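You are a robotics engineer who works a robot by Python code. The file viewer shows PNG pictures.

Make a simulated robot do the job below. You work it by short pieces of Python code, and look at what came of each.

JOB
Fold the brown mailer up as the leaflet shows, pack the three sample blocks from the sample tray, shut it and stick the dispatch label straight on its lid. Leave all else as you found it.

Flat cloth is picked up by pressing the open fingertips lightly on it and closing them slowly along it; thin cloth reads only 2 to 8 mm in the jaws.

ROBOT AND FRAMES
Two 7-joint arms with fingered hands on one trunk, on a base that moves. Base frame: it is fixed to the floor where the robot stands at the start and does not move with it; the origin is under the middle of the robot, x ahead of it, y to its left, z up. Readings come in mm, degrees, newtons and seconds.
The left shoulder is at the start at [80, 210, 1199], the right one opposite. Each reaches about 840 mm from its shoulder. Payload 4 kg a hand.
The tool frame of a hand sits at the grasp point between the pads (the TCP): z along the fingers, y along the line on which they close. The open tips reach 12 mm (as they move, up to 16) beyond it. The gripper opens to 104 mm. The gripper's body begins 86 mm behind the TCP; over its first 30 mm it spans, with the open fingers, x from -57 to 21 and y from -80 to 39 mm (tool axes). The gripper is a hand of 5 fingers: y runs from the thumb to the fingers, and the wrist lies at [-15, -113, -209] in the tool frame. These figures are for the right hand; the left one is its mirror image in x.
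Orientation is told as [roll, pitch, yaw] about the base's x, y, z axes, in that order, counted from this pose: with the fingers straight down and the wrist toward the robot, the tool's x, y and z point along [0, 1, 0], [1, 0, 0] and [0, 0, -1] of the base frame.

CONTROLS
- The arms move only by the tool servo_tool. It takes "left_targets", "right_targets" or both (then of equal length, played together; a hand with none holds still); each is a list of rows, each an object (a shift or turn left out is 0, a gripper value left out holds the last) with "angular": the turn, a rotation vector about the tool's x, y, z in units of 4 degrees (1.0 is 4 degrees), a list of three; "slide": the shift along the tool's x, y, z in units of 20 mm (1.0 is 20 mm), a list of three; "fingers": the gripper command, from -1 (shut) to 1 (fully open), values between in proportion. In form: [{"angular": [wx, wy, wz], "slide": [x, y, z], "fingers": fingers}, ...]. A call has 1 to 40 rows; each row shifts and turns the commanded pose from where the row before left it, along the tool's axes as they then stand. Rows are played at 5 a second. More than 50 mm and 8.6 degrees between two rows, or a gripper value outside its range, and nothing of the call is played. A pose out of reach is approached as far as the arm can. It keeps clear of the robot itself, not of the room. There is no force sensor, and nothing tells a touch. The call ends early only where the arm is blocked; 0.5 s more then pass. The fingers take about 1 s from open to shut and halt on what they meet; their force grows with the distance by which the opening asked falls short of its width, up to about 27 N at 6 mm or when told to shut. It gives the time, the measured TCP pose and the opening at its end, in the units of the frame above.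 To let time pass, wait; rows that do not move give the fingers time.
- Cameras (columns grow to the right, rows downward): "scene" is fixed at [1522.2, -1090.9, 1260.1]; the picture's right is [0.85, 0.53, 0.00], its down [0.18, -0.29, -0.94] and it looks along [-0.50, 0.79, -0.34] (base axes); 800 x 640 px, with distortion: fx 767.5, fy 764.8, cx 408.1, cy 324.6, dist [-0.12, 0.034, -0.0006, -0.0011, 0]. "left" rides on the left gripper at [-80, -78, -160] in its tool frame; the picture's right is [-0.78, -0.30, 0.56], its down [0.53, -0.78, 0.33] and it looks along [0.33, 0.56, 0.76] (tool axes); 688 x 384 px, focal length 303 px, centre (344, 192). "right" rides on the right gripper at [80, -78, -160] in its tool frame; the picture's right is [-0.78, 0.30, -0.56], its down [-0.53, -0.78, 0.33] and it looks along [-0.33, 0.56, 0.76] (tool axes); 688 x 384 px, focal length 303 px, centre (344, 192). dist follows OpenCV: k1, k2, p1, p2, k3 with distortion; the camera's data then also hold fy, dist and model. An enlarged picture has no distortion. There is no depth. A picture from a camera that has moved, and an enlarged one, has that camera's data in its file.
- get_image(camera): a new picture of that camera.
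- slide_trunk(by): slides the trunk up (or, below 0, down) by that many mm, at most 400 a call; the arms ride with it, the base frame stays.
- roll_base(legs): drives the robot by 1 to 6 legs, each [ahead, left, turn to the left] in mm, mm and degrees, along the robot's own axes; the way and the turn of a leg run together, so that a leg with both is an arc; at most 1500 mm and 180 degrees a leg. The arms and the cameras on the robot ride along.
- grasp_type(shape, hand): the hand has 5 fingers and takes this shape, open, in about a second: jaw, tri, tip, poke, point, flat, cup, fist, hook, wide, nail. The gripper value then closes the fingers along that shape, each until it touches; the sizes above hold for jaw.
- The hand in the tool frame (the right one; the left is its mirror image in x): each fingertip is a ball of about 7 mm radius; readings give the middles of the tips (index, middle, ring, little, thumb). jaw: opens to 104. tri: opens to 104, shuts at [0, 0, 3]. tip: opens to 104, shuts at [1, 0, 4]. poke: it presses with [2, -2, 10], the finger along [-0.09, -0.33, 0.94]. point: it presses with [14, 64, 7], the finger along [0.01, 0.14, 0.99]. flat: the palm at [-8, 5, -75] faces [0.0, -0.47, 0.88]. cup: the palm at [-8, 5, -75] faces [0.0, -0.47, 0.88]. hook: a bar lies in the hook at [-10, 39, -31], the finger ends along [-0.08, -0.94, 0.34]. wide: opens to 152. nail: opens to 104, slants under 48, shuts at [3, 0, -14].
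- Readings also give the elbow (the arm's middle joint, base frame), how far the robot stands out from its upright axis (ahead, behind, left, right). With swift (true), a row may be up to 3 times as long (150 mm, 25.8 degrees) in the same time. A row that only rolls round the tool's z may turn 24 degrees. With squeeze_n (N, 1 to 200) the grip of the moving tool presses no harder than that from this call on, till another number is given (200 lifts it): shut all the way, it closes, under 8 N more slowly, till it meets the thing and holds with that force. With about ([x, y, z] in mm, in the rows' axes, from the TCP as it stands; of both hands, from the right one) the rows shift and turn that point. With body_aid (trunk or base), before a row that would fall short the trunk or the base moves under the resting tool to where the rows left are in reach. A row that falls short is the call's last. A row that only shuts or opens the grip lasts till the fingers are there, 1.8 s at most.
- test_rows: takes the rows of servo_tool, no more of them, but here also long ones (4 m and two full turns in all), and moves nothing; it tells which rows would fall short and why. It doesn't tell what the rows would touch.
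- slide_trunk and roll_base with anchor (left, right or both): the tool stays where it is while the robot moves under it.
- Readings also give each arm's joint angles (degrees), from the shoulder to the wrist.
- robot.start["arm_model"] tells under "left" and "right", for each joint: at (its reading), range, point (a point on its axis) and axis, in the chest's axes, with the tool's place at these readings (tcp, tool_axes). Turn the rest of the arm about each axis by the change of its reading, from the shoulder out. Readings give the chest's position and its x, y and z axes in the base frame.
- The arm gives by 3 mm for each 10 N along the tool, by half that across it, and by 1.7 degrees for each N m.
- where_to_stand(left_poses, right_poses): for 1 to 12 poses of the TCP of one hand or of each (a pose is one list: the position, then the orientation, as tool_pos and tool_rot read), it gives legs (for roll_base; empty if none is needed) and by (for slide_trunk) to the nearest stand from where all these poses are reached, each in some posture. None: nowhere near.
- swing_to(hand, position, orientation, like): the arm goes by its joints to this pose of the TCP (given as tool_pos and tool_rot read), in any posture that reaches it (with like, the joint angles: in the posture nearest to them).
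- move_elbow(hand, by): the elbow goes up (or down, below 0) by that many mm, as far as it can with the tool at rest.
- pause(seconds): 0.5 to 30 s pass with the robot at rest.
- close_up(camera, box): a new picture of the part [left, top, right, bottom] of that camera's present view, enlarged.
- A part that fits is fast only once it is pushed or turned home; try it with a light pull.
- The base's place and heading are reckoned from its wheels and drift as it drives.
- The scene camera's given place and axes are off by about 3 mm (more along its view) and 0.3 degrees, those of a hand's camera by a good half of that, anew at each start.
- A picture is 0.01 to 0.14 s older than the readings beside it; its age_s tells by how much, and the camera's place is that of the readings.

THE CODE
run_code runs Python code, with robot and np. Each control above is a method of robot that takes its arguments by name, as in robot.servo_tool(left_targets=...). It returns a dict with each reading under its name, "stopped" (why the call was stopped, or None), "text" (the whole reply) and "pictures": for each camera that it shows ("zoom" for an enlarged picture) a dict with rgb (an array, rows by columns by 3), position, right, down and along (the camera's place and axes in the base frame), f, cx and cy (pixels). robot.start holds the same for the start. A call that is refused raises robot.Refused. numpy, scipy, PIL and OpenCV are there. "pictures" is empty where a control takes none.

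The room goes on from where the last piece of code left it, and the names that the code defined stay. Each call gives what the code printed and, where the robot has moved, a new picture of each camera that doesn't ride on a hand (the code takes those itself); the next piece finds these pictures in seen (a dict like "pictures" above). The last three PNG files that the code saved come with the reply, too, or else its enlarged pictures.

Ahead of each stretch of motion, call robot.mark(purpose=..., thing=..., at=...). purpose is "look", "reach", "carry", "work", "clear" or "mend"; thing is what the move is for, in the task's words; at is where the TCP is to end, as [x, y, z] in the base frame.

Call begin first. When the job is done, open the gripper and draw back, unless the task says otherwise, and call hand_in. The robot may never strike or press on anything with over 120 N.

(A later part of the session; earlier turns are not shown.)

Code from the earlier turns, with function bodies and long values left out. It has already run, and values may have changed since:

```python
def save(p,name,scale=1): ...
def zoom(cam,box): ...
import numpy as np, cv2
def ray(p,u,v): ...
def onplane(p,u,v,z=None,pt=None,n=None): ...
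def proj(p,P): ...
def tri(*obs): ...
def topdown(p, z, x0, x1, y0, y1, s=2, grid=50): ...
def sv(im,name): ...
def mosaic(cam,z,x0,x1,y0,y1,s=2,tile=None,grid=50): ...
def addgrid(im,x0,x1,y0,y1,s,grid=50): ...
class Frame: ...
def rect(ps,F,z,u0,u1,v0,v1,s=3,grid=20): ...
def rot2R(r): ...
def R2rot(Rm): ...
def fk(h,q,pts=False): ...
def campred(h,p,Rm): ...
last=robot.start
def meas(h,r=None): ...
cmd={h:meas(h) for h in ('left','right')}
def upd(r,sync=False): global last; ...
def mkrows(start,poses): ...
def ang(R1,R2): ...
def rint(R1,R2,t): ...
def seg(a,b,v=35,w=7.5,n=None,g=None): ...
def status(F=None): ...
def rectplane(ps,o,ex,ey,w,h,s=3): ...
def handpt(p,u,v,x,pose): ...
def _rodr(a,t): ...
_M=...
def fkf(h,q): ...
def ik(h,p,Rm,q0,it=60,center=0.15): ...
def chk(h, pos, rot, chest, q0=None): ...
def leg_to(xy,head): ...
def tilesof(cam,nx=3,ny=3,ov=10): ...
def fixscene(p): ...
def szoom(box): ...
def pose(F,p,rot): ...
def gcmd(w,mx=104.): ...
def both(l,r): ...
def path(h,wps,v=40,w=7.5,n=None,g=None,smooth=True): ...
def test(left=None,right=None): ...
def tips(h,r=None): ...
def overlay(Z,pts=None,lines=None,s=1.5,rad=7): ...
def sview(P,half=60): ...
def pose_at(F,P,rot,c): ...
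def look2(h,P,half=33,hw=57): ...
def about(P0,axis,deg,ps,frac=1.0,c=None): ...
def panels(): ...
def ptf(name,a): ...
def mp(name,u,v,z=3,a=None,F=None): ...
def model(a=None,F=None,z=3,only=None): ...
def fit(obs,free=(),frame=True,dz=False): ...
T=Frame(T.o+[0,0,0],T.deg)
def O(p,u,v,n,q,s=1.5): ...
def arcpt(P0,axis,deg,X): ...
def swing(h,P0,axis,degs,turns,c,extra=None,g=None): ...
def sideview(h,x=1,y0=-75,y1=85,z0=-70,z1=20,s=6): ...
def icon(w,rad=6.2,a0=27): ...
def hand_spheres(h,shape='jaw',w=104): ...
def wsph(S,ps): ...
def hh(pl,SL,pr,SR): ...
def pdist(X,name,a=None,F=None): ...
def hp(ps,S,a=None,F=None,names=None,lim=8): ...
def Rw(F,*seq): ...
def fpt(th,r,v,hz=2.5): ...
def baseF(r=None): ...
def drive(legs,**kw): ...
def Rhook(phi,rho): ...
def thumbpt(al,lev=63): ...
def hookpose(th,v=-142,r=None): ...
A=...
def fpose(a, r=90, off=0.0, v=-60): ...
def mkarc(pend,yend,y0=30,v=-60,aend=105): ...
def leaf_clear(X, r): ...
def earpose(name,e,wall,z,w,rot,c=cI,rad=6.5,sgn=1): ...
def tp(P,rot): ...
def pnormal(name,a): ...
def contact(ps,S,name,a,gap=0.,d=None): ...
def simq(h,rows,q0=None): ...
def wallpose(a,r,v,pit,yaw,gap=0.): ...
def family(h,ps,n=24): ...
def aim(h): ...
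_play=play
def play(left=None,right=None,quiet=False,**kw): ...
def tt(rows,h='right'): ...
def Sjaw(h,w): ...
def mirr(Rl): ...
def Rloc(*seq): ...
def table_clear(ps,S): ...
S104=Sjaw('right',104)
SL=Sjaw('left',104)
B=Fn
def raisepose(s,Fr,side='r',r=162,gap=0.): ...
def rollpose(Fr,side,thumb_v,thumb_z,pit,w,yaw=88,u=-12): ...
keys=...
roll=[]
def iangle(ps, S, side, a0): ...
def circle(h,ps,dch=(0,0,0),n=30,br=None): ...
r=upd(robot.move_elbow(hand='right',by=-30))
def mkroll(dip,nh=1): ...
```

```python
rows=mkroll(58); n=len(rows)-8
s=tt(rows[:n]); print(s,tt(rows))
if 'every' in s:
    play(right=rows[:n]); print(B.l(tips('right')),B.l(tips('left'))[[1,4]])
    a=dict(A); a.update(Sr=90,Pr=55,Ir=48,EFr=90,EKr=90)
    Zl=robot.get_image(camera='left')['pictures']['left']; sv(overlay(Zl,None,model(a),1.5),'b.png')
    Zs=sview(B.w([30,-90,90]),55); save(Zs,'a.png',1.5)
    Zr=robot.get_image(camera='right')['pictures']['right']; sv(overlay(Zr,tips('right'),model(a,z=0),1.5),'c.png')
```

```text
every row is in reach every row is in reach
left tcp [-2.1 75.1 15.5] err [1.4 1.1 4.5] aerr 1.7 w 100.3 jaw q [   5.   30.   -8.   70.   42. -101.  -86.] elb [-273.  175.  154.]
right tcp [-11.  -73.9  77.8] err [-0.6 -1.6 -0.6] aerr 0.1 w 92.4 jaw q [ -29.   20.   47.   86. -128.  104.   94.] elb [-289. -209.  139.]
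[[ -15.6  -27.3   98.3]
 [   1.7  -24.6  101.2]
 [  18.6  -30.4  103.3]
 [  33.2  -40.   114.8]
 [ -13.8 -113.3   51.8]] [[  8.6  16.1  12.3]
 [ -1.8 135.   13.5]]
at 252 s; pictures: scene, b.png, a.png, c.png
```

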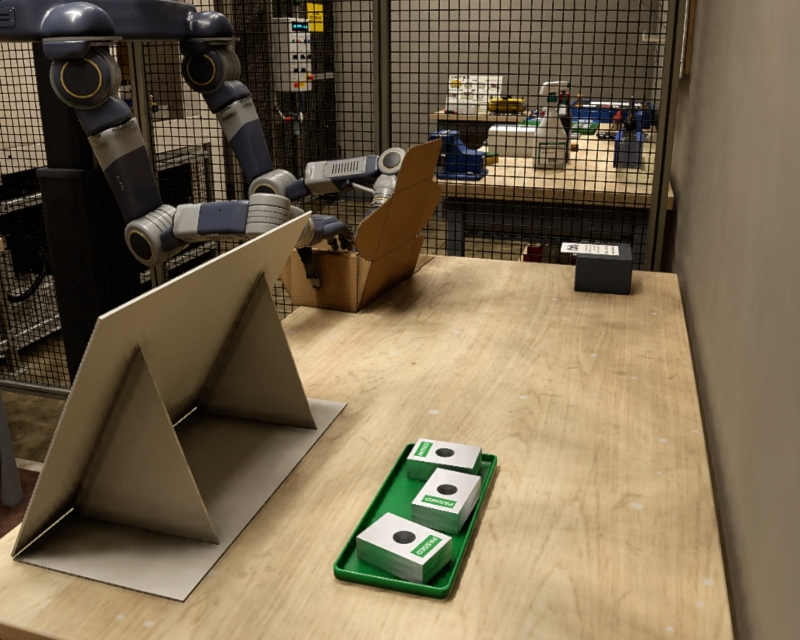

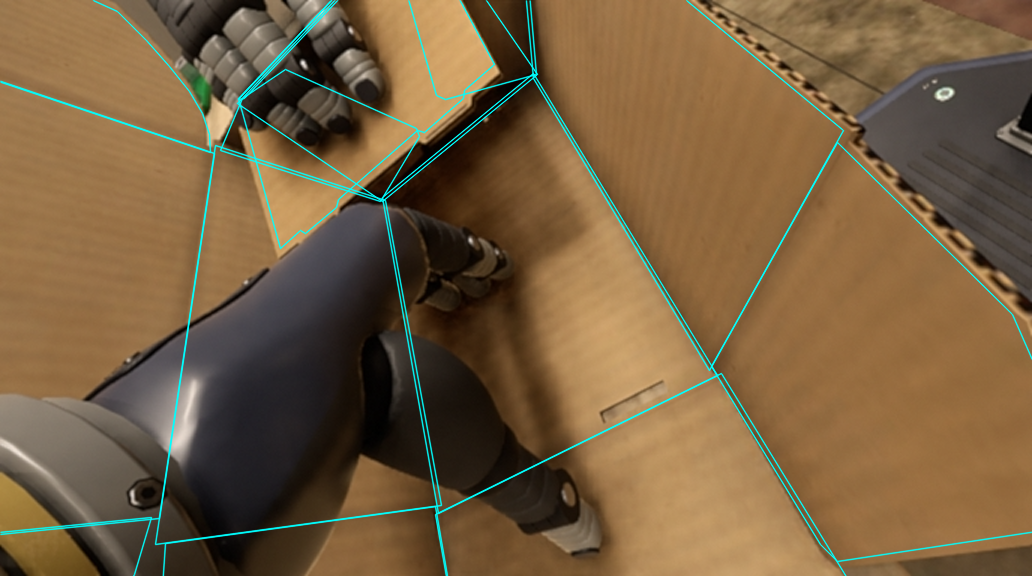

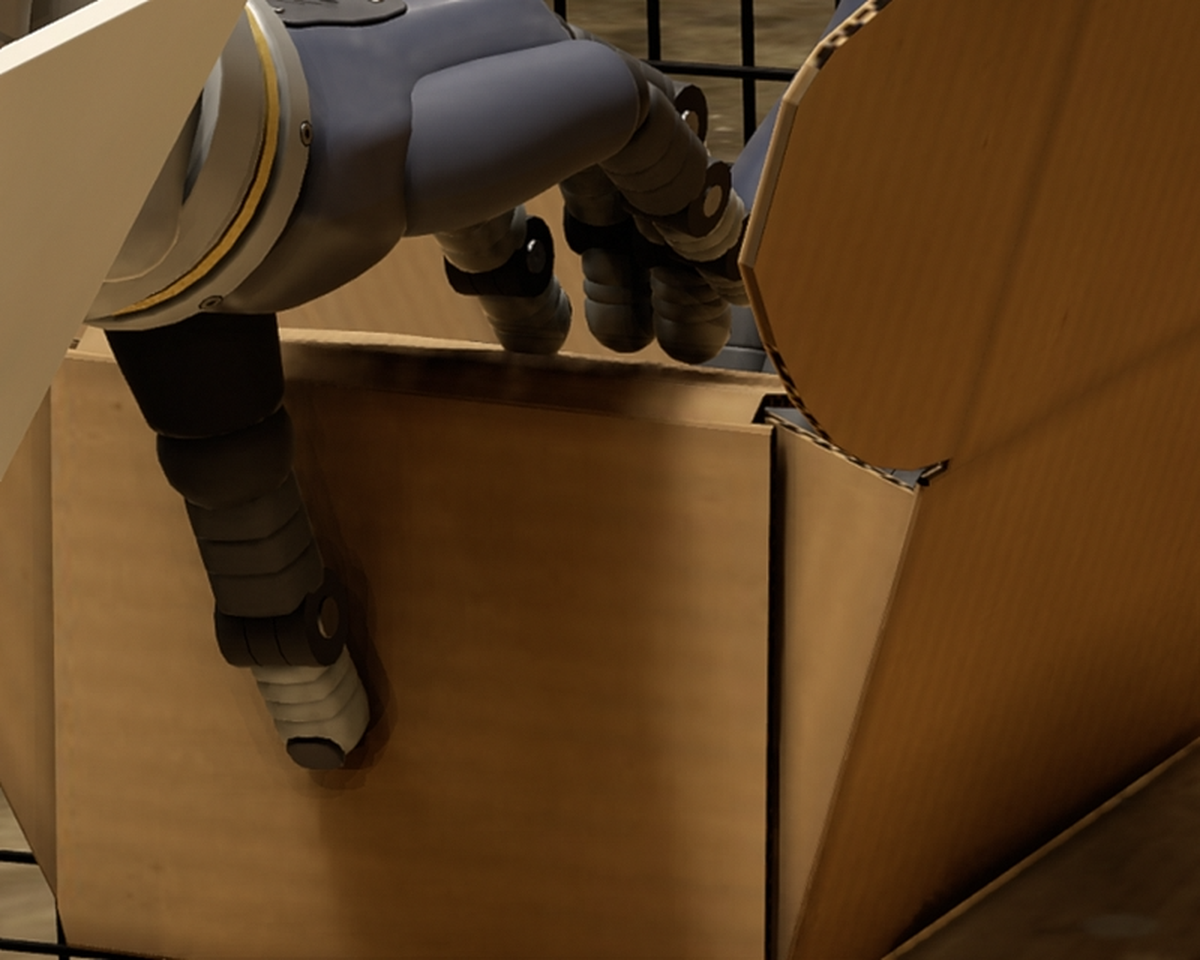

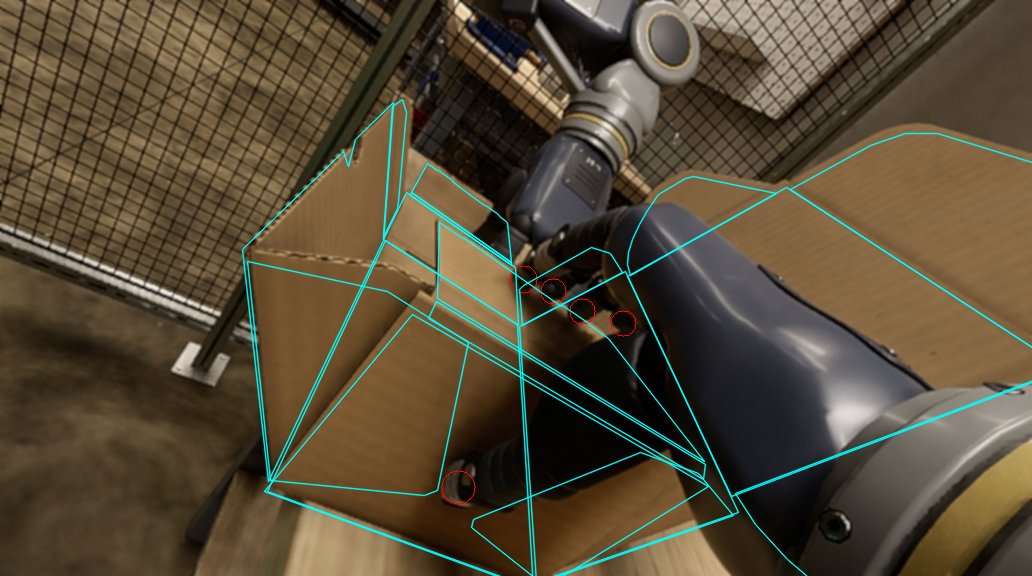

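```python
print(last['right_fingertips'])
keys2=[(119,50,-23,83,88,-12),(120.5,49,-18,77,88,-12),(120.5,48,-13,70,89,-12),(120.5,47,-9,62,89,-12),(120,46,-6,54,90,-12),(120,45,-3,46,90,-12),(119.5,45,-1,38,90,-12),(119,45,0,31,90,-12)]
rows=[rollpose(B,'r',*k)+(gcmd(k[3]),) for k in keys2]
s=tt(rows); print(s)
if 'every' in s:
    play(right=rows,squeeze_n=14); print(B.l(tips('right')),last['right_fingertips'])
    a=dict(A); a.update(Sr=90,Pr=75,Ir=85,EFr=90,EKr=90)
    Zl=zoom('left',[100,0,420,180]); sv(overlay(Zl,None,model(a),1.5),'b.png')
    Zs=sview(B.w([30,-90,80]),60); save(Zs,'a.png',1.5)
    Zr=robot.get_image(camera='right')['pictures']['right']; sv(overlay(Zr,tips('right'),model(a,z=0),1.5),'c.png')
```

```text
[[6.1, 50.5, 4.6], [-11.1, 54.8, 3.6], [-28.2, 51.2, -0.7], [-43.1, 48.8, -15.2], [1.5, -47.1, 3.6]]
every row is in reach
left tcp [-2.5 76.1 14.8] err [1.  2.1 3.8] aerr 1.6 w 100.2 jaw q [   5.   30.   -8.   70.   42. -101.  -86.] elb [-273.  174.  153.]
right tcp [ -9.4 -88.   61.4] err [ 2.6  7.5 13.9] aerr 3.6 w 84.1 jaw q [ -23.   22.   26.   90. -149.  104.  103.] elb [-274. -216.  140.]
!! right far from aim; robot aim - meas [ -3.   -7.9 -16. ] urn about the tool's z of: [40.0, -350.0]
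trunk travel left (down, up): [-599.0, 241.0]
robot x, y, heading: [211.8, -83.4, 16.9]
stands out: [545.0, 270.0, 281.0, 293.0]
chest position: [210.9, -83.2, 1223.0]
chest axes: [[0.9566, 0.2913, 0.0006], [-0.2913, 0.9566, -0.0013], [-0.0009, 0.0011, 1.0]]
[[ -14.8  -31.2   62.4]
 [   1.2  -30.9   62.6]
 [  17.4  -36.6   66.4]
 [  33.2  -41.7   79.3]
 [  -9.  -130.1   55.3]] [[5.2, 56.8, 2.0], [-10.8, 57.1, 2.3], [-27.1, 51.5, -1.4], [-43.3, 47.1, -14.1], [-0.1, -42.3, 3.7]]
at 256 s; pictures: scene, b.png, a.png, c.png
```

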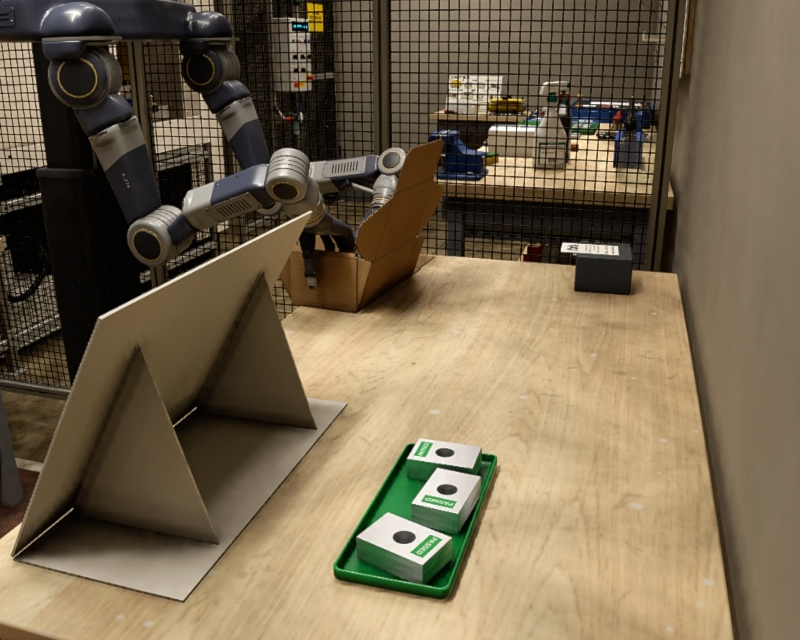

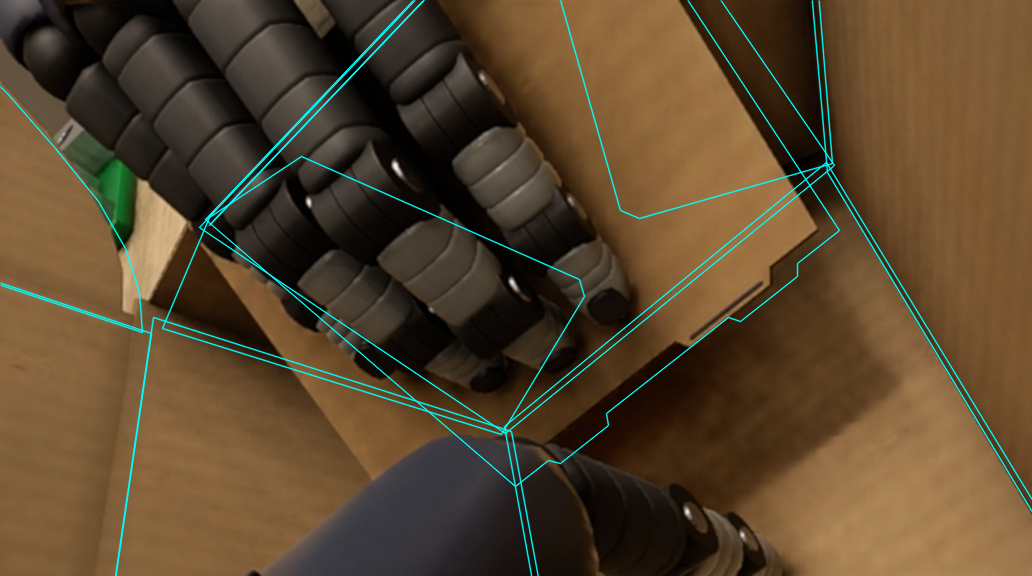

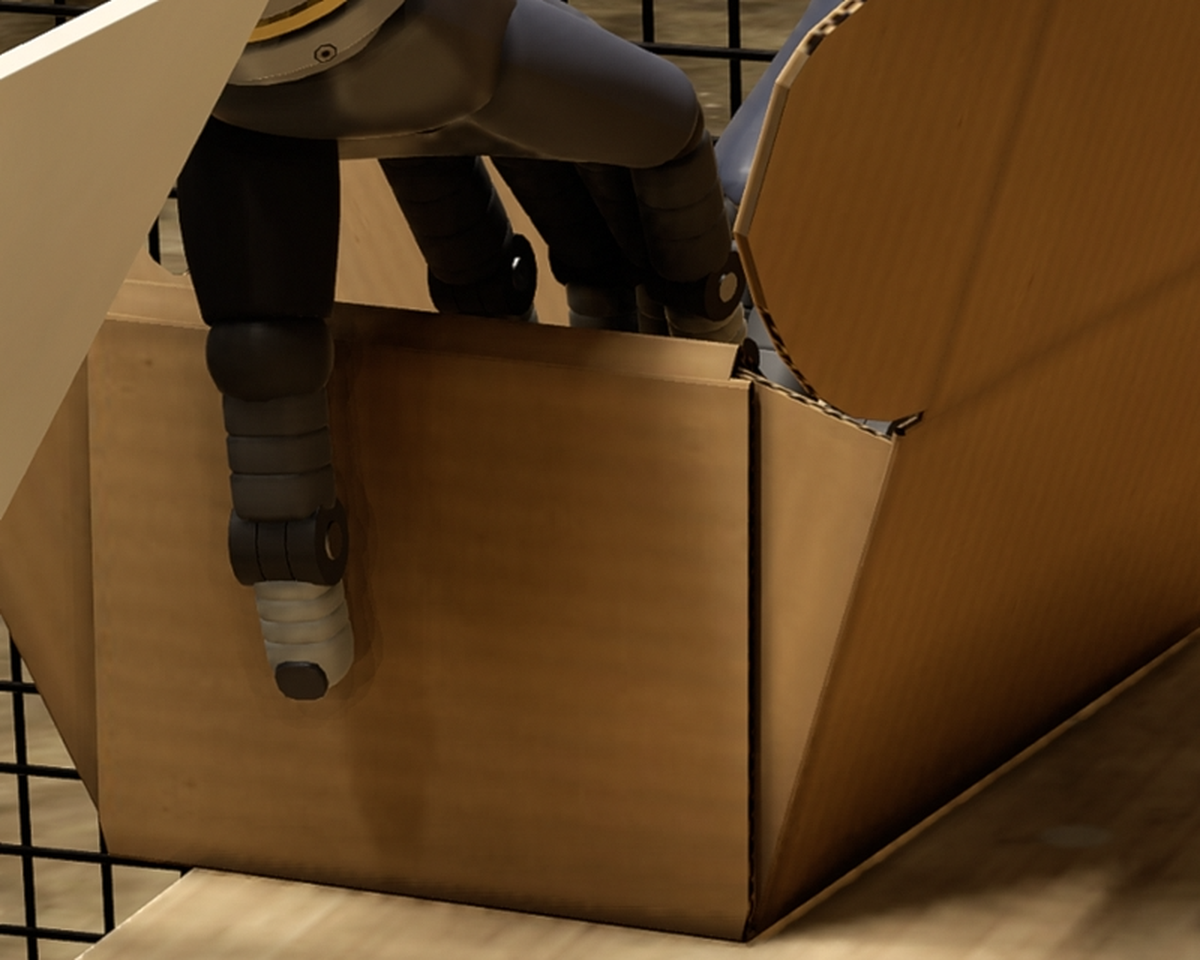

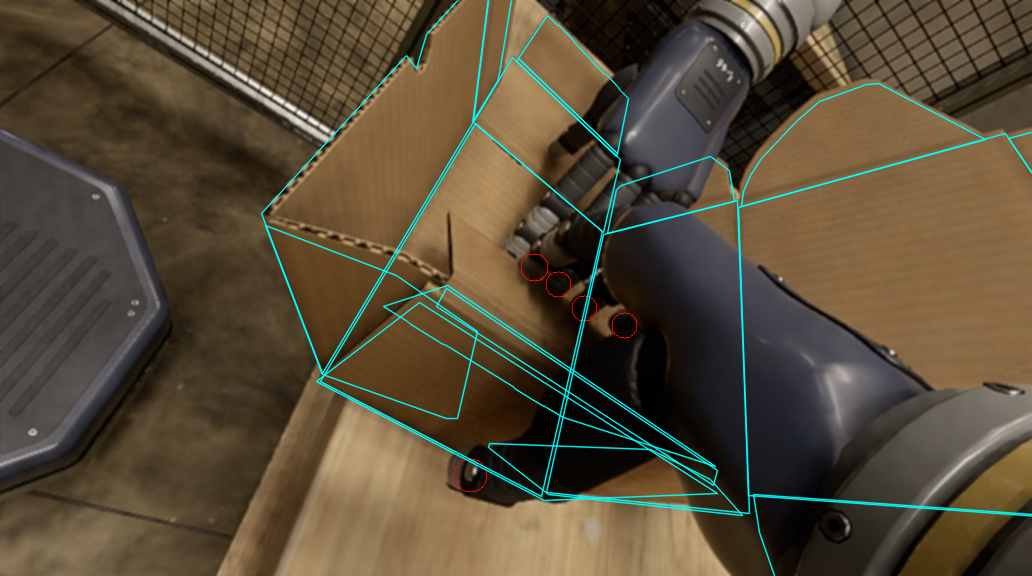

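```python
save(zoom('right',[235,130,355,230]),'c.png',1.5)
Zs=sview(B.w([64,-103,104]),18); save(Zs,'a.png',1.2)
Zl=robot.get_image(camera='left')['pictures']['left']; a=dict(A); a.update(Sr=91,Pr=58,Ir=70,EFr=97,EKr=92); sv(overlay(Zl,None,model(a),1.5),'b.png')
```

```text
at 259 s; pictures: c.png, a.png, b.png
```

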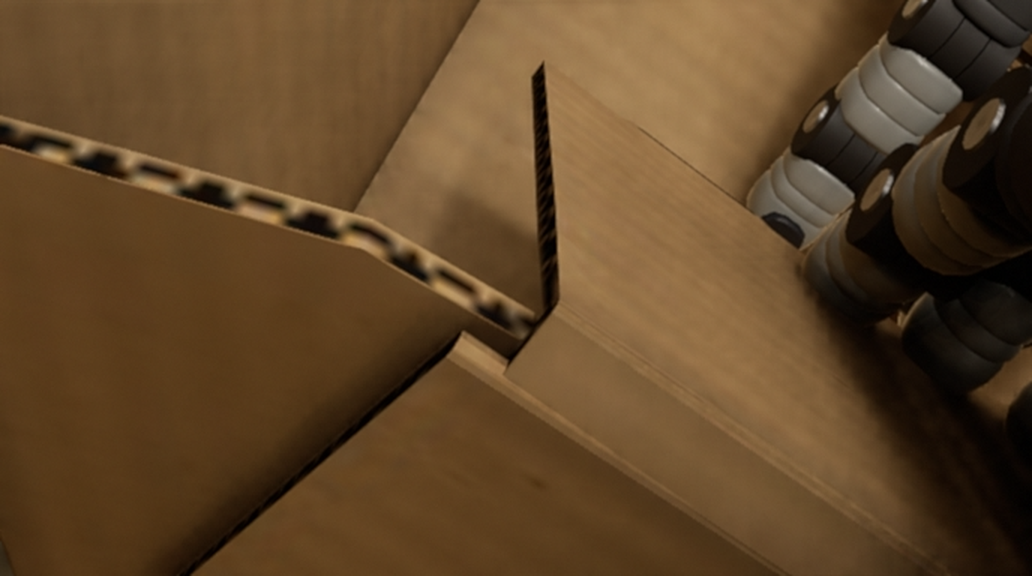

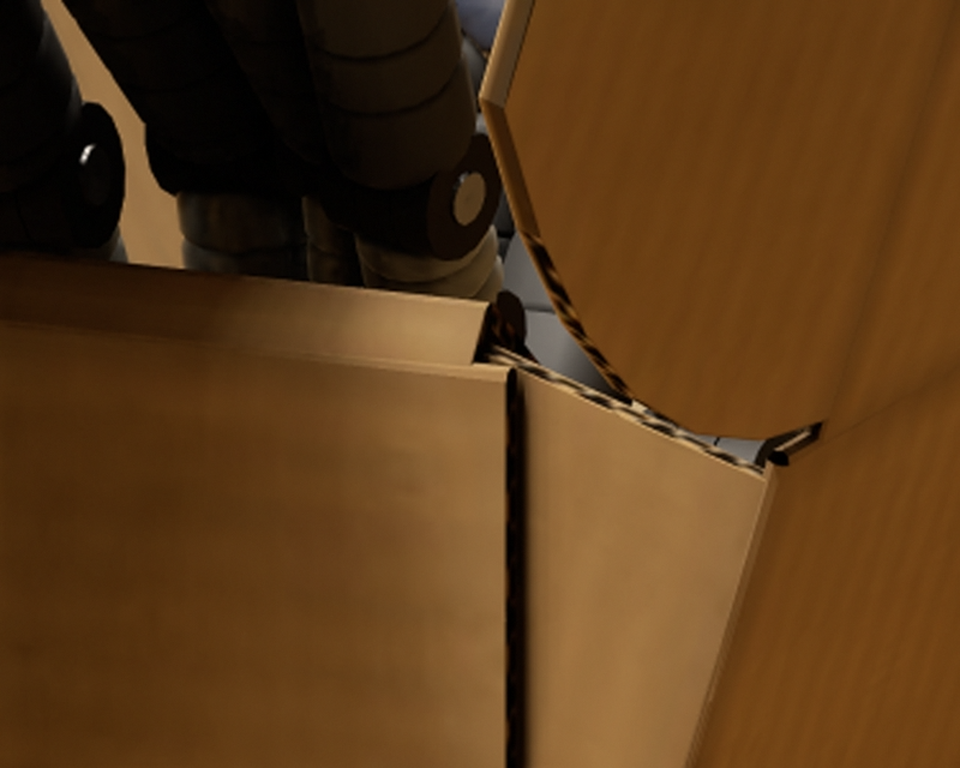

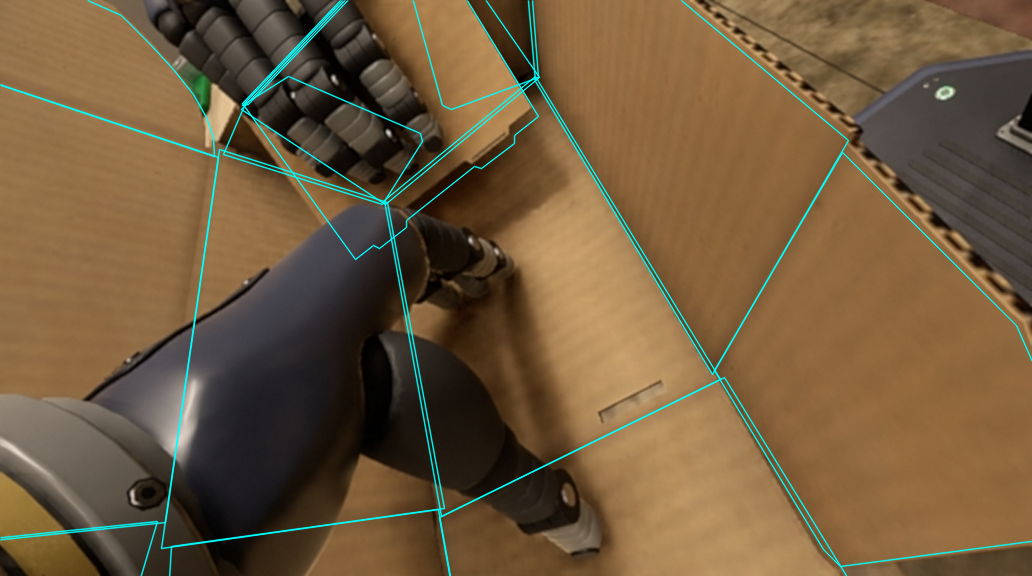

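```python
A.update(Sr=91,Pr=57,Ir=70,EFr=96,EKr=92)
Rm,t=ptf('Ir',A); print('R tips on I',(B.l(tips('right'))-t)@Rm)
def tipc(h,w,k):   # centre of index (0), middle (1) or thumb (4) in the tool frame
    s=1 if h=='right' else -1
    return np.array({0:[6*s,w/2+7,3],1:[-11*s,w/2+7,4],4:[0,-w/2-8,2.5]}[k],float)
def Lgrip(idx,w,yaw=-18,tilt=-18,pit=-10):
    Rm=B.R@Rloc(('y',pit),('x',tilt),('z',yaw)); return (B.w(idx)-Rm@tipc('left',w,0),Rm)
def Rcorner(idx,w,psi=20,dip=20):
    Rm=B.R@Rloc(('y',-90),('x',90),('y',dip),('z',90+psi)); return (B.w(idx)-Rm@tipc('right',w,0),Rm)
SRnow=Sjaw('right',88); Rnow=meas('right')
aU=dict(A); aU.update(F=90,K=90,Sr=90,Pr=90,Ir=90,EFr=90,EKr=90)
for idx,w in (([-42,-38,70],64),([-48,-38,70],56)):
    ps=Lgrip(idx,w); S=Sjaw('left',w); print('L take over',B.l(ps[0]).round(),'thumb',B.l(ps[0]+ps[1]@tipc('left',w,4)).round(),hp(ps,S,lim=12),hh(ps,S,Rnow,SRnow))
ps=Lgrip([-4,-93.5,58],62); S=Sjaw('left',62); print('L final',B.l(ps[0]).round(),'thumb',B.l(ps[0]+ps[1]@tipc('left',62,4)).round(),hp(ps,S,aU,lim=10))
pr=Rcorner([75,-92,68],58); SR58=Sjaw('right',58); print('R final',B.l(pr[0]).round(),'thumb',B.l(pr[0]+pr[1]@tipc('right',58,4)).round(),hp(pr,SR58,aU,lim=15),'tab',table_clear(pr,SR58),'leaf',leaf_clear(*wsph(SR58,pr)),hh(ps,S,pr,SR58))
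pr0=Rcorner([103,-92,68],58); print(hp(pr0,SR58,lim=15),leaf_clear(*wsph(SR58,pr0)),ang(pr0[1],cmd['right'][1]))
for q,e in family('right',pr0,12): print(q.round(),e.round())
```

```text
R tips on I [[ -14.8 -300.6   -4.8]
 [   1.2 -300.8   -5.1]
 [  17.4 -293.9   -4.6]
 [  33.2 -282.   -11.7]
 [  -9.  -227.1   61.6]]
L take over [-78. -22.  65.] thumb [-116.  -12.   56.] {'F': (-2.4, [-2, -41, -33]), 'Ir': (0.8, [-6, 39, 3])} (np.float64(10.251611655387624), array([ 10. ,  47.8, -10.8]), array([  8. ,  47.1, -11.7]))
L take over [-80. -23.  65.] thumb [-114.  -14.   57.] {'F': (-2.1, [-2, -40, -33]), 'Ir': (0.8, [-6, 35, 3])} (np.float64(12.995617609422531), array([ 10. ,  44.6, -10.6]), array([  8. ,  47.1, -11.7]))
L final [-39. -77.  53.] thumb [-76. -68.  44.] {'F': (-1.6, [-4, -37, -68]), 'EFr': (3.7, [-6, 38, 3]), 'EKr': (6.6, [-6, 38, 3]), 'Sr': (6.7, [-6, 38, 3]), 'Ir': (0.7, [-6, 38, 3])}
R final [  43. -109.   63.] thumb [   7. -119.   63.] {'K': (0.7, [6, 36, 3]), 'EFr': (9.9, [0, -37, 2]), 'EKr': (5.3, [-11, 36, 4]), 'Sr': (2.7, [0, -37, 2]), 'Ir': (8.3, [-11, 36, 4])} tab 24.060250373221333 leaf 99.77444750615717 (np.float64(15.148474742631368), array([-6., 38.,  3.]), array([  0. , -37. ,   2.5]))
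{'K': (5.5, [6, 36, 3]), 'EKr': (7.5, [0, -37, 2]), 'Sr': (3.8, [0, -37, 2])} 88.64539777235728 95.70985888303561
[  47.   66. -125.   59. -164.  -45.  -56.] [-343. -358.  316.]
[  36.   76. -147.   59. -128.  -53.  -71.] [-290. -326.  371.]
[ 44.  28. -48.  59.  98. -66. -17.] [-439. -245.  155.]
[ 38.  26. -37.  59.  92. -70. -16.] [-439. -225.  149.]
[ -2.  25.  30.  59.  63. -86. -20.] [-414. -130.  146.]
[ -9.  27.  42.  59.  56. -89. -22.] [-404. -112.  151.]
[-16.  31.  57.  59.  47. -93. -25.] [-389.  -89.  162.]
[-22.  39.  78.  59.  31. -99. -32.] [-359.  -58.  189.]
[ -22.   40.   81.   59.   28. -100.  -33.] [-353.  -53.  195.]
[ -23.   46.   92.   59.   16. -102.  -39.] [-331.  -41.  219.]
[  50.   61. -116.   59.   -2.   44.  134.] [-367. -360.  288.]
[  54.   52. -101.   59.  -27.   46.  146.] [-397. -349.  245.]
[  40.   73. -139.   59.   39.   49.  113.] [-309. -342.  353.]
[  36.   76. -147.   59.   52.   53.  109.] [-290. -326.  371.]
[ -4.  76. 147.  59. 128.  91. 108.] [-229. -112.  371.]
[-18.  62. 118.  59. 164. 102. 124.] [-272.  -45.  293.]
[-18.  62. 117.  59. 164. 102. 124.] [-272.  -45.  293.]
at 259 s; pictures: none, as the robot has not moved
```

```python
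wL=76; SL76=Sjaw('left',wL)
pT=Lgrip([-43,-38,71.5],wL,pit=-13); print(B.l(pT[0]),hp(pT,SL76,lim=12),hh(pT,SL76,Rnow,SRnow)[0])
p,Rm=cmd['left']
wp=[(B.w([-4,74,40]),Rm),(B.w([-18,68,100]),rint(Rm,pT[1],0.15)),(B.w([-50,42,132]),rint(Rm,pT[1],0.55)),(B.w([-82,-2,122]),pT[1]),(pT[0]+B.R@[-1,8,26],pT[1])]
lp=path('left',wp,v=30,g=gcmd(wL)); lp[0]=lp[0][:2]+(None,)
lp+=[(pT[0]+B.R@[0,4,13],pT[1],None),(pT[0]+B.R@[0,1,4],pT[1],None),(pT[0],pT[1],None)]
for r in lp: print(B.l(r[0]).round(),{k:v[0] for k,v in hp(r[:2],SL76,lim=12).items()},{k:v[0] for k,v in hp(r[:2],SL,lim=5).items()},round(hh(r[:2],SL76,Rnow,SRnow)[0]))
print(tt(lp,'left'))
```

```text
[-84.3 -20.9  62.8] {'F': (7.4, [-2, -43, -33]), 'Ir': (2.0, [-6, 45, 3])} 12.724330442933482
[-4. 74. 41.] {} {} 32
[-11.  71.  69.] {} {} 30
[-18.  68.  98.] {} {} 34
[-25.  62. 107.] {} {} 34
[-33.  56. 115.] {} {} 34
[-41.  49. 123.] {} {} 35
[-49.  43. 131.] {} {} 38
[-56.  34. 130.] {} {} 36
[-63.  25. 128.] {} {} 33
[-69.  15. 126.] {} {} 31
[-76.   6. 124.] {'F': 11.1} {} 30
[-83.  -4. 117.] {'F': 9.1} {} 25
[-85. -13.  89.] {'F': 8.0} {} 16
[-84. -17.  76.] {'F': 6.7} {} 13
[-84. -20.  67.] {'F': 7.2, 'Ir': 5.7} {} 13
[-84. -21.  63.] {'F': 7.4, 'Ir': 2.0} {'Ir': 2.3} 13
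every row is in reach
at 262 s; pictures: scene
```

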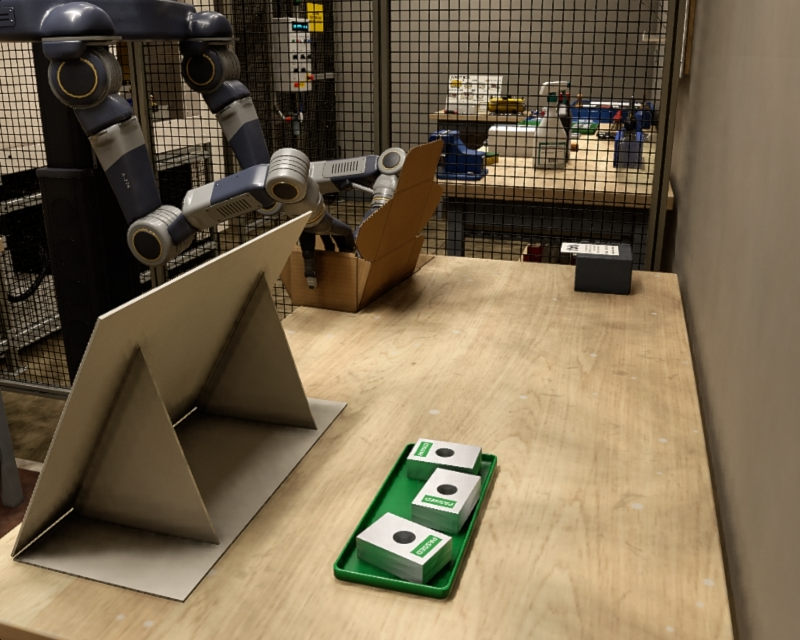

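```python
p,Rm=cmd['right']; rp=[(p+B.R@[0,3,4],Rm,None),(p+B.R@[0,5,7],Rm,None)]
robot.mark(purpose='mend',thing='front wall and right inner side panel: take hold',at=pT[0].tolist())
_play([cmd['left']+(None,)]+lp[:-3],rp); print(B.l(tips('left')),B.l(tips('right')))
Zl=robot.get_image(camera='left')['pictures']['left']; sv(overlay(Zl,tips('left'),model(),1.5),'b.png')
Zs=sview(B.w([0,-60,70]),90); sv(overlay(Zs,lines=model(),s=1.5),'a.png')
Zr=robot.get_image(camera='right')['pictures']['right']; sv(overlay(Zr,tips('left'),model(),1.5),'c.png')
```

```text
left tcp [-85.2 -11.4  87.3] err [ 0.1  1.5 -1.5] aerr 0.6 w 75.4 jaw q [-10. -13.  -8. 122.  18. -60.  -1.] elb [-483.  157.  139.]
right tcp [-11.4 -85.   64.1] err [0.6 5.5 9.6] aerr 2.5 w 83.9 jaw q [ -21.   22.   22.   91. -148.  104.  105.] elb [-270. -217.  144.]
[[ -44.3  -29.2   95.2]
 [ -39.   -13.    90.2]
 [ -33.8    1.9   88.9]
 [ -30.1   21.6   96.9]
 [-127.9   -1.4   74.5]] [[ -17.6  -30.5   63.8]
 [  -0.   -30.2   63.3]
 [  16.5  -35.2   66.3]
 [  31.6  -38.5   80.8]
 [ -11.2 -127.1   58.8]]
at 268 s; pictures: scene, b.png, a.png, c.png
```

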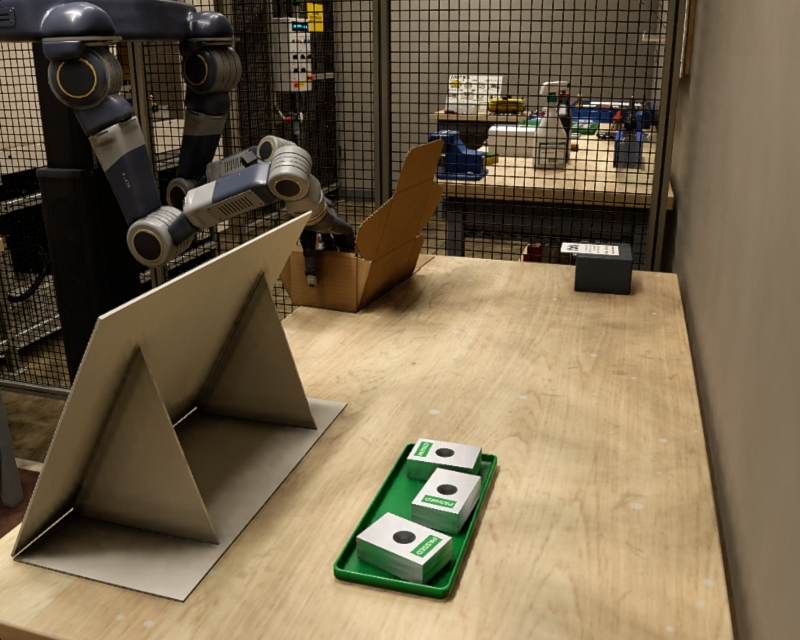

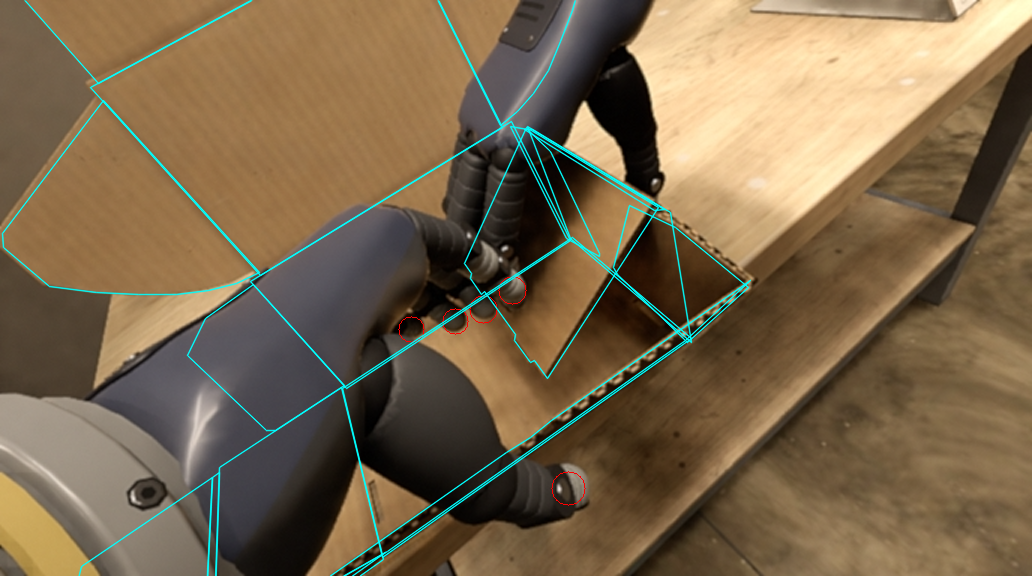

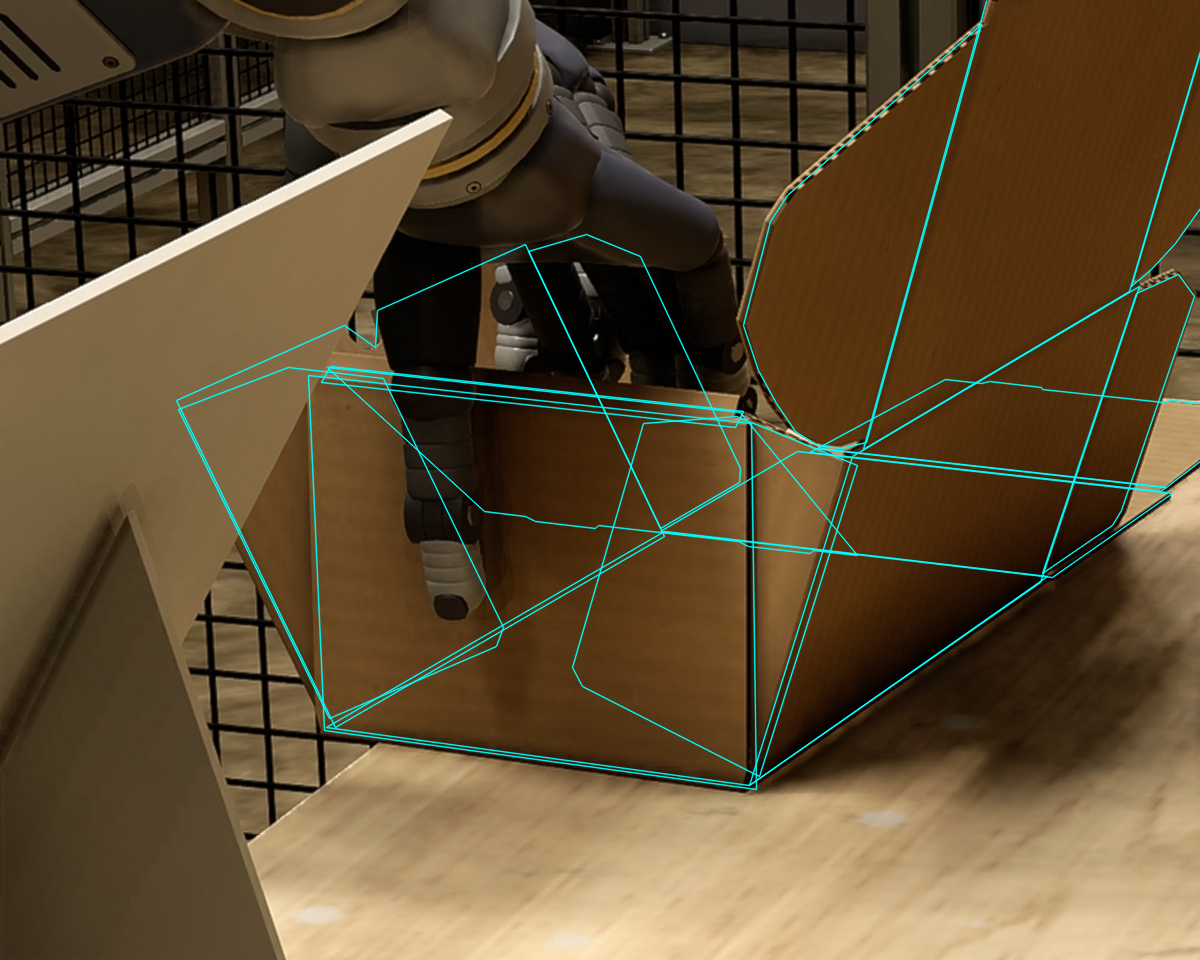

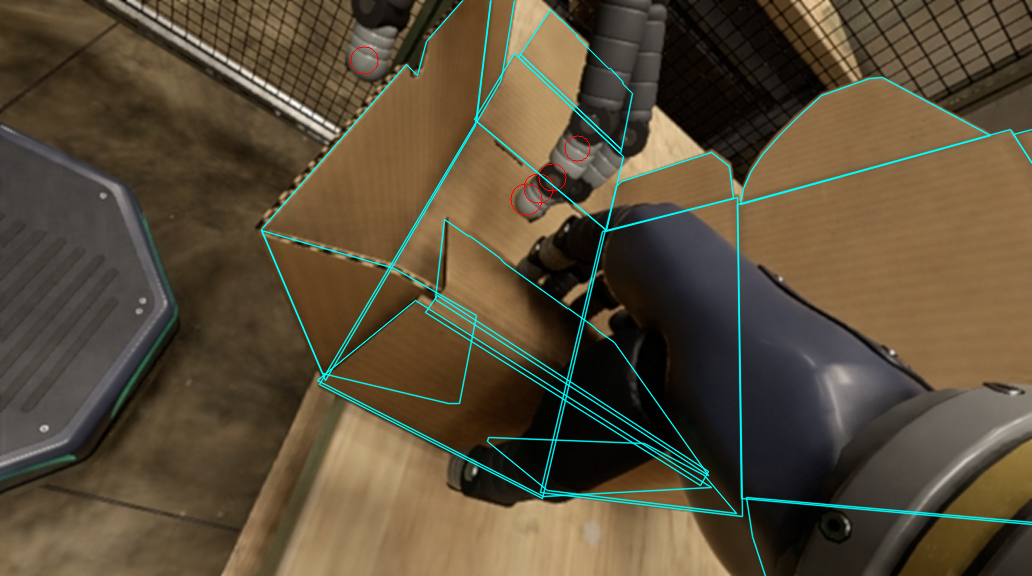

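```python
pT=Lgrip([-43,-40,68],wL,pit=-13)
lp=[(pT[0]+B.R@[0,4,14],pT[1],None),(pT[0]+B.R@[0,1,6],pT[1],None),(pT[0],pT[1],None)]
pr0=Rcorner([104,-91,68],58); Rc_=pr0[1]; p,Rm=cmd['right']
wp=[(B.w([-10,-88,80]),Rm),(B.w([-8,-110,112]),Rm),(B.w([-2,-160,138]),rint(Rm,Rc_,0.1)),(B.w([20,-190,125]),rint(Rm,Rc_,0.45)),(B.w([50,-172,80]),rint(Rm,Rc_,0.85)),(pr0[0]+B.R@[2,-30,-2],Rc_)]
rp=path('right',wp,v=24)
rp=[r[:2]+((1.0 if k<4 else gcmd(58)),) for k,r in enumerate(rp)]+[(pr0[0]+B.R@[1,-d,0],Rc_,None) for d in (18,8,0)]
for k,r in enumerate(rp):
    S=S104 if k<8 else SR58
    print(k,B.l(r[0]).round(),{k:v[0] for k,v in hp(r[:2],S,lim=14).items()},{k:v[0] for k,v in hp(r[:2],SR58,lim=8).items()},round(hh(pT,SL76,r[:2],S)[0]),round(table_clear(r[:2],S)),round(leaf_clear(*wsph(S,r[:2]))))
print(tt(rp))
```

```text
0 [-10. -88.  78.] {'Ir': 8.6} {'Ir': -5.6} 5 67 252
1 [  -9. -100.   97.] {} {'Ir': 2.7} 15 87 247
2 [  -7. -115.  115.] {} {'Ir': 7.1} 33 104 236
3 [  -5. -135.  125.] {} {'Pr': 5.8, 'Ir': 5.8} 55 113 213
4 [  -2. -156.  136.] {} {} 77 122 190
5 [   2. -165.  136.] {} {} 90 119 167
6 [   7. -172.  133.] {} {} 101 114 144
7 [  11. -178.  130.] {} {} 113 110 123
8 [  16. -185.  127.] {} {} 133 111 103
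9 [  21. -189.  123.] {} {} 140 106 86
10 [  27. -186.  115.] {'Wr': 8.8} {} 142 98 73
11 [  33. -182.  106.] {'Wr': 5.8} {'Wr': 5.8} 143 87 63
12 [  38. -179.   97.] {'Wr': 5.1} {'Wr': 5.1} 146 76 54
13 [  44. -176.   89.] {} {} 149 64 48
14 [  50. -172.   80.] {} {} 147 50 44
15 [  62. -155.   71.] {} {} 133 36 50
16 [  74. -138.   61.] {} {} 122 22 61
17 [  73. -126.   63.] {'K': 8.2, 'EKr': 9.3} {} 112 24 72
18 [  73. -116.   63.] {'K': 7.4, 'EKr': 9.4, 'Sr': 10.8} {'K': 7.4} 105 24 81
19 [  73. -108.   63.] {'K': 7.4, 'EKr': 6.4, 'Sr': 2.8} {'K': 7.4, 'EKr': 6.4, 'Sr': 2.8} 99 24 89
every row is in reach
at 270 s; pictures: scene
```

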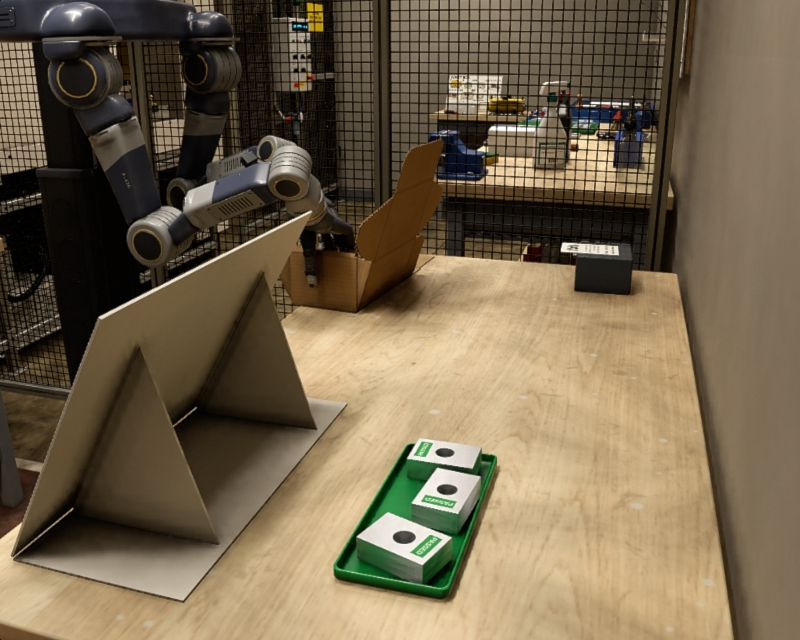

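```python
wp=[(B.w([-8,-89,80]),Rm),(B.w([-5,-110,112]),Rm),(B.w([-2,-160,138]),rint(Rm,Rc_,0.1))]
rp=[(p,Rm,None)]*3+[(p+B.R@[0,2,6],Rm,gcmd(86))]+path('right',wp,v=24)
s1=tt(lp,'left'); print(s1,tt(rp))
robot.mark(purpose='mend',thing='right inner side panel: change hands',at=pT[0].tolist())
_play(lp,rp,squeeze_n=200); print(B.l(tips('left')),B.l(tips('right')))
Zl=robot.get_image(camera='left')['pictures']['left']; sv(overlay(Zl,tips('left'),model(),1.5),'b.png')
Zs=sview(B.w([0,-60,70]),90); sv(overlay(Zs,lines=model(),s=1.5),'a.png')
Zr=robot.get_image(camera='right')['pictures']['right']; sv(overlay(Zr,tips('left'),model(),1.5),'c.png')
```

```text
every row is in reach every row is in reach
left tcp [-82.5 -23.5  58. ] err [ 1.7 -0.6 -1.3] aerr 0.4 w 73.8 jaw q [-10. -15. -10. 117.  17. -53.  -1.] elb [-495.  159.  142.]
right tcp [  -3.7 -161.4  138.6] err [-1.7 -1.4  0.6] aerr 0.3 w 86.3 jaw q [  13.   30.   -5.   93. -130.  115.  121.] elb [-224. -289.  157.]
[[ -41.6  -41.4   65.8]
 [ -36.3  -25.1   60.8]
 [ -31.2  -10.2   59.5]
 [ -27.4    9.5   67.5]
 [-125.3  -13.5   45.3]] [[  -4.6 -111.5  138.5]
 [  12.4 -111.5  137.4]
 [  28.9 -113.   139.2]
 [  45.5 -115.8  152.8]
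 [  -9.3 -211.4  132.1]]
at 276 s; pictures: scene, b.png, a.png, c.png
```

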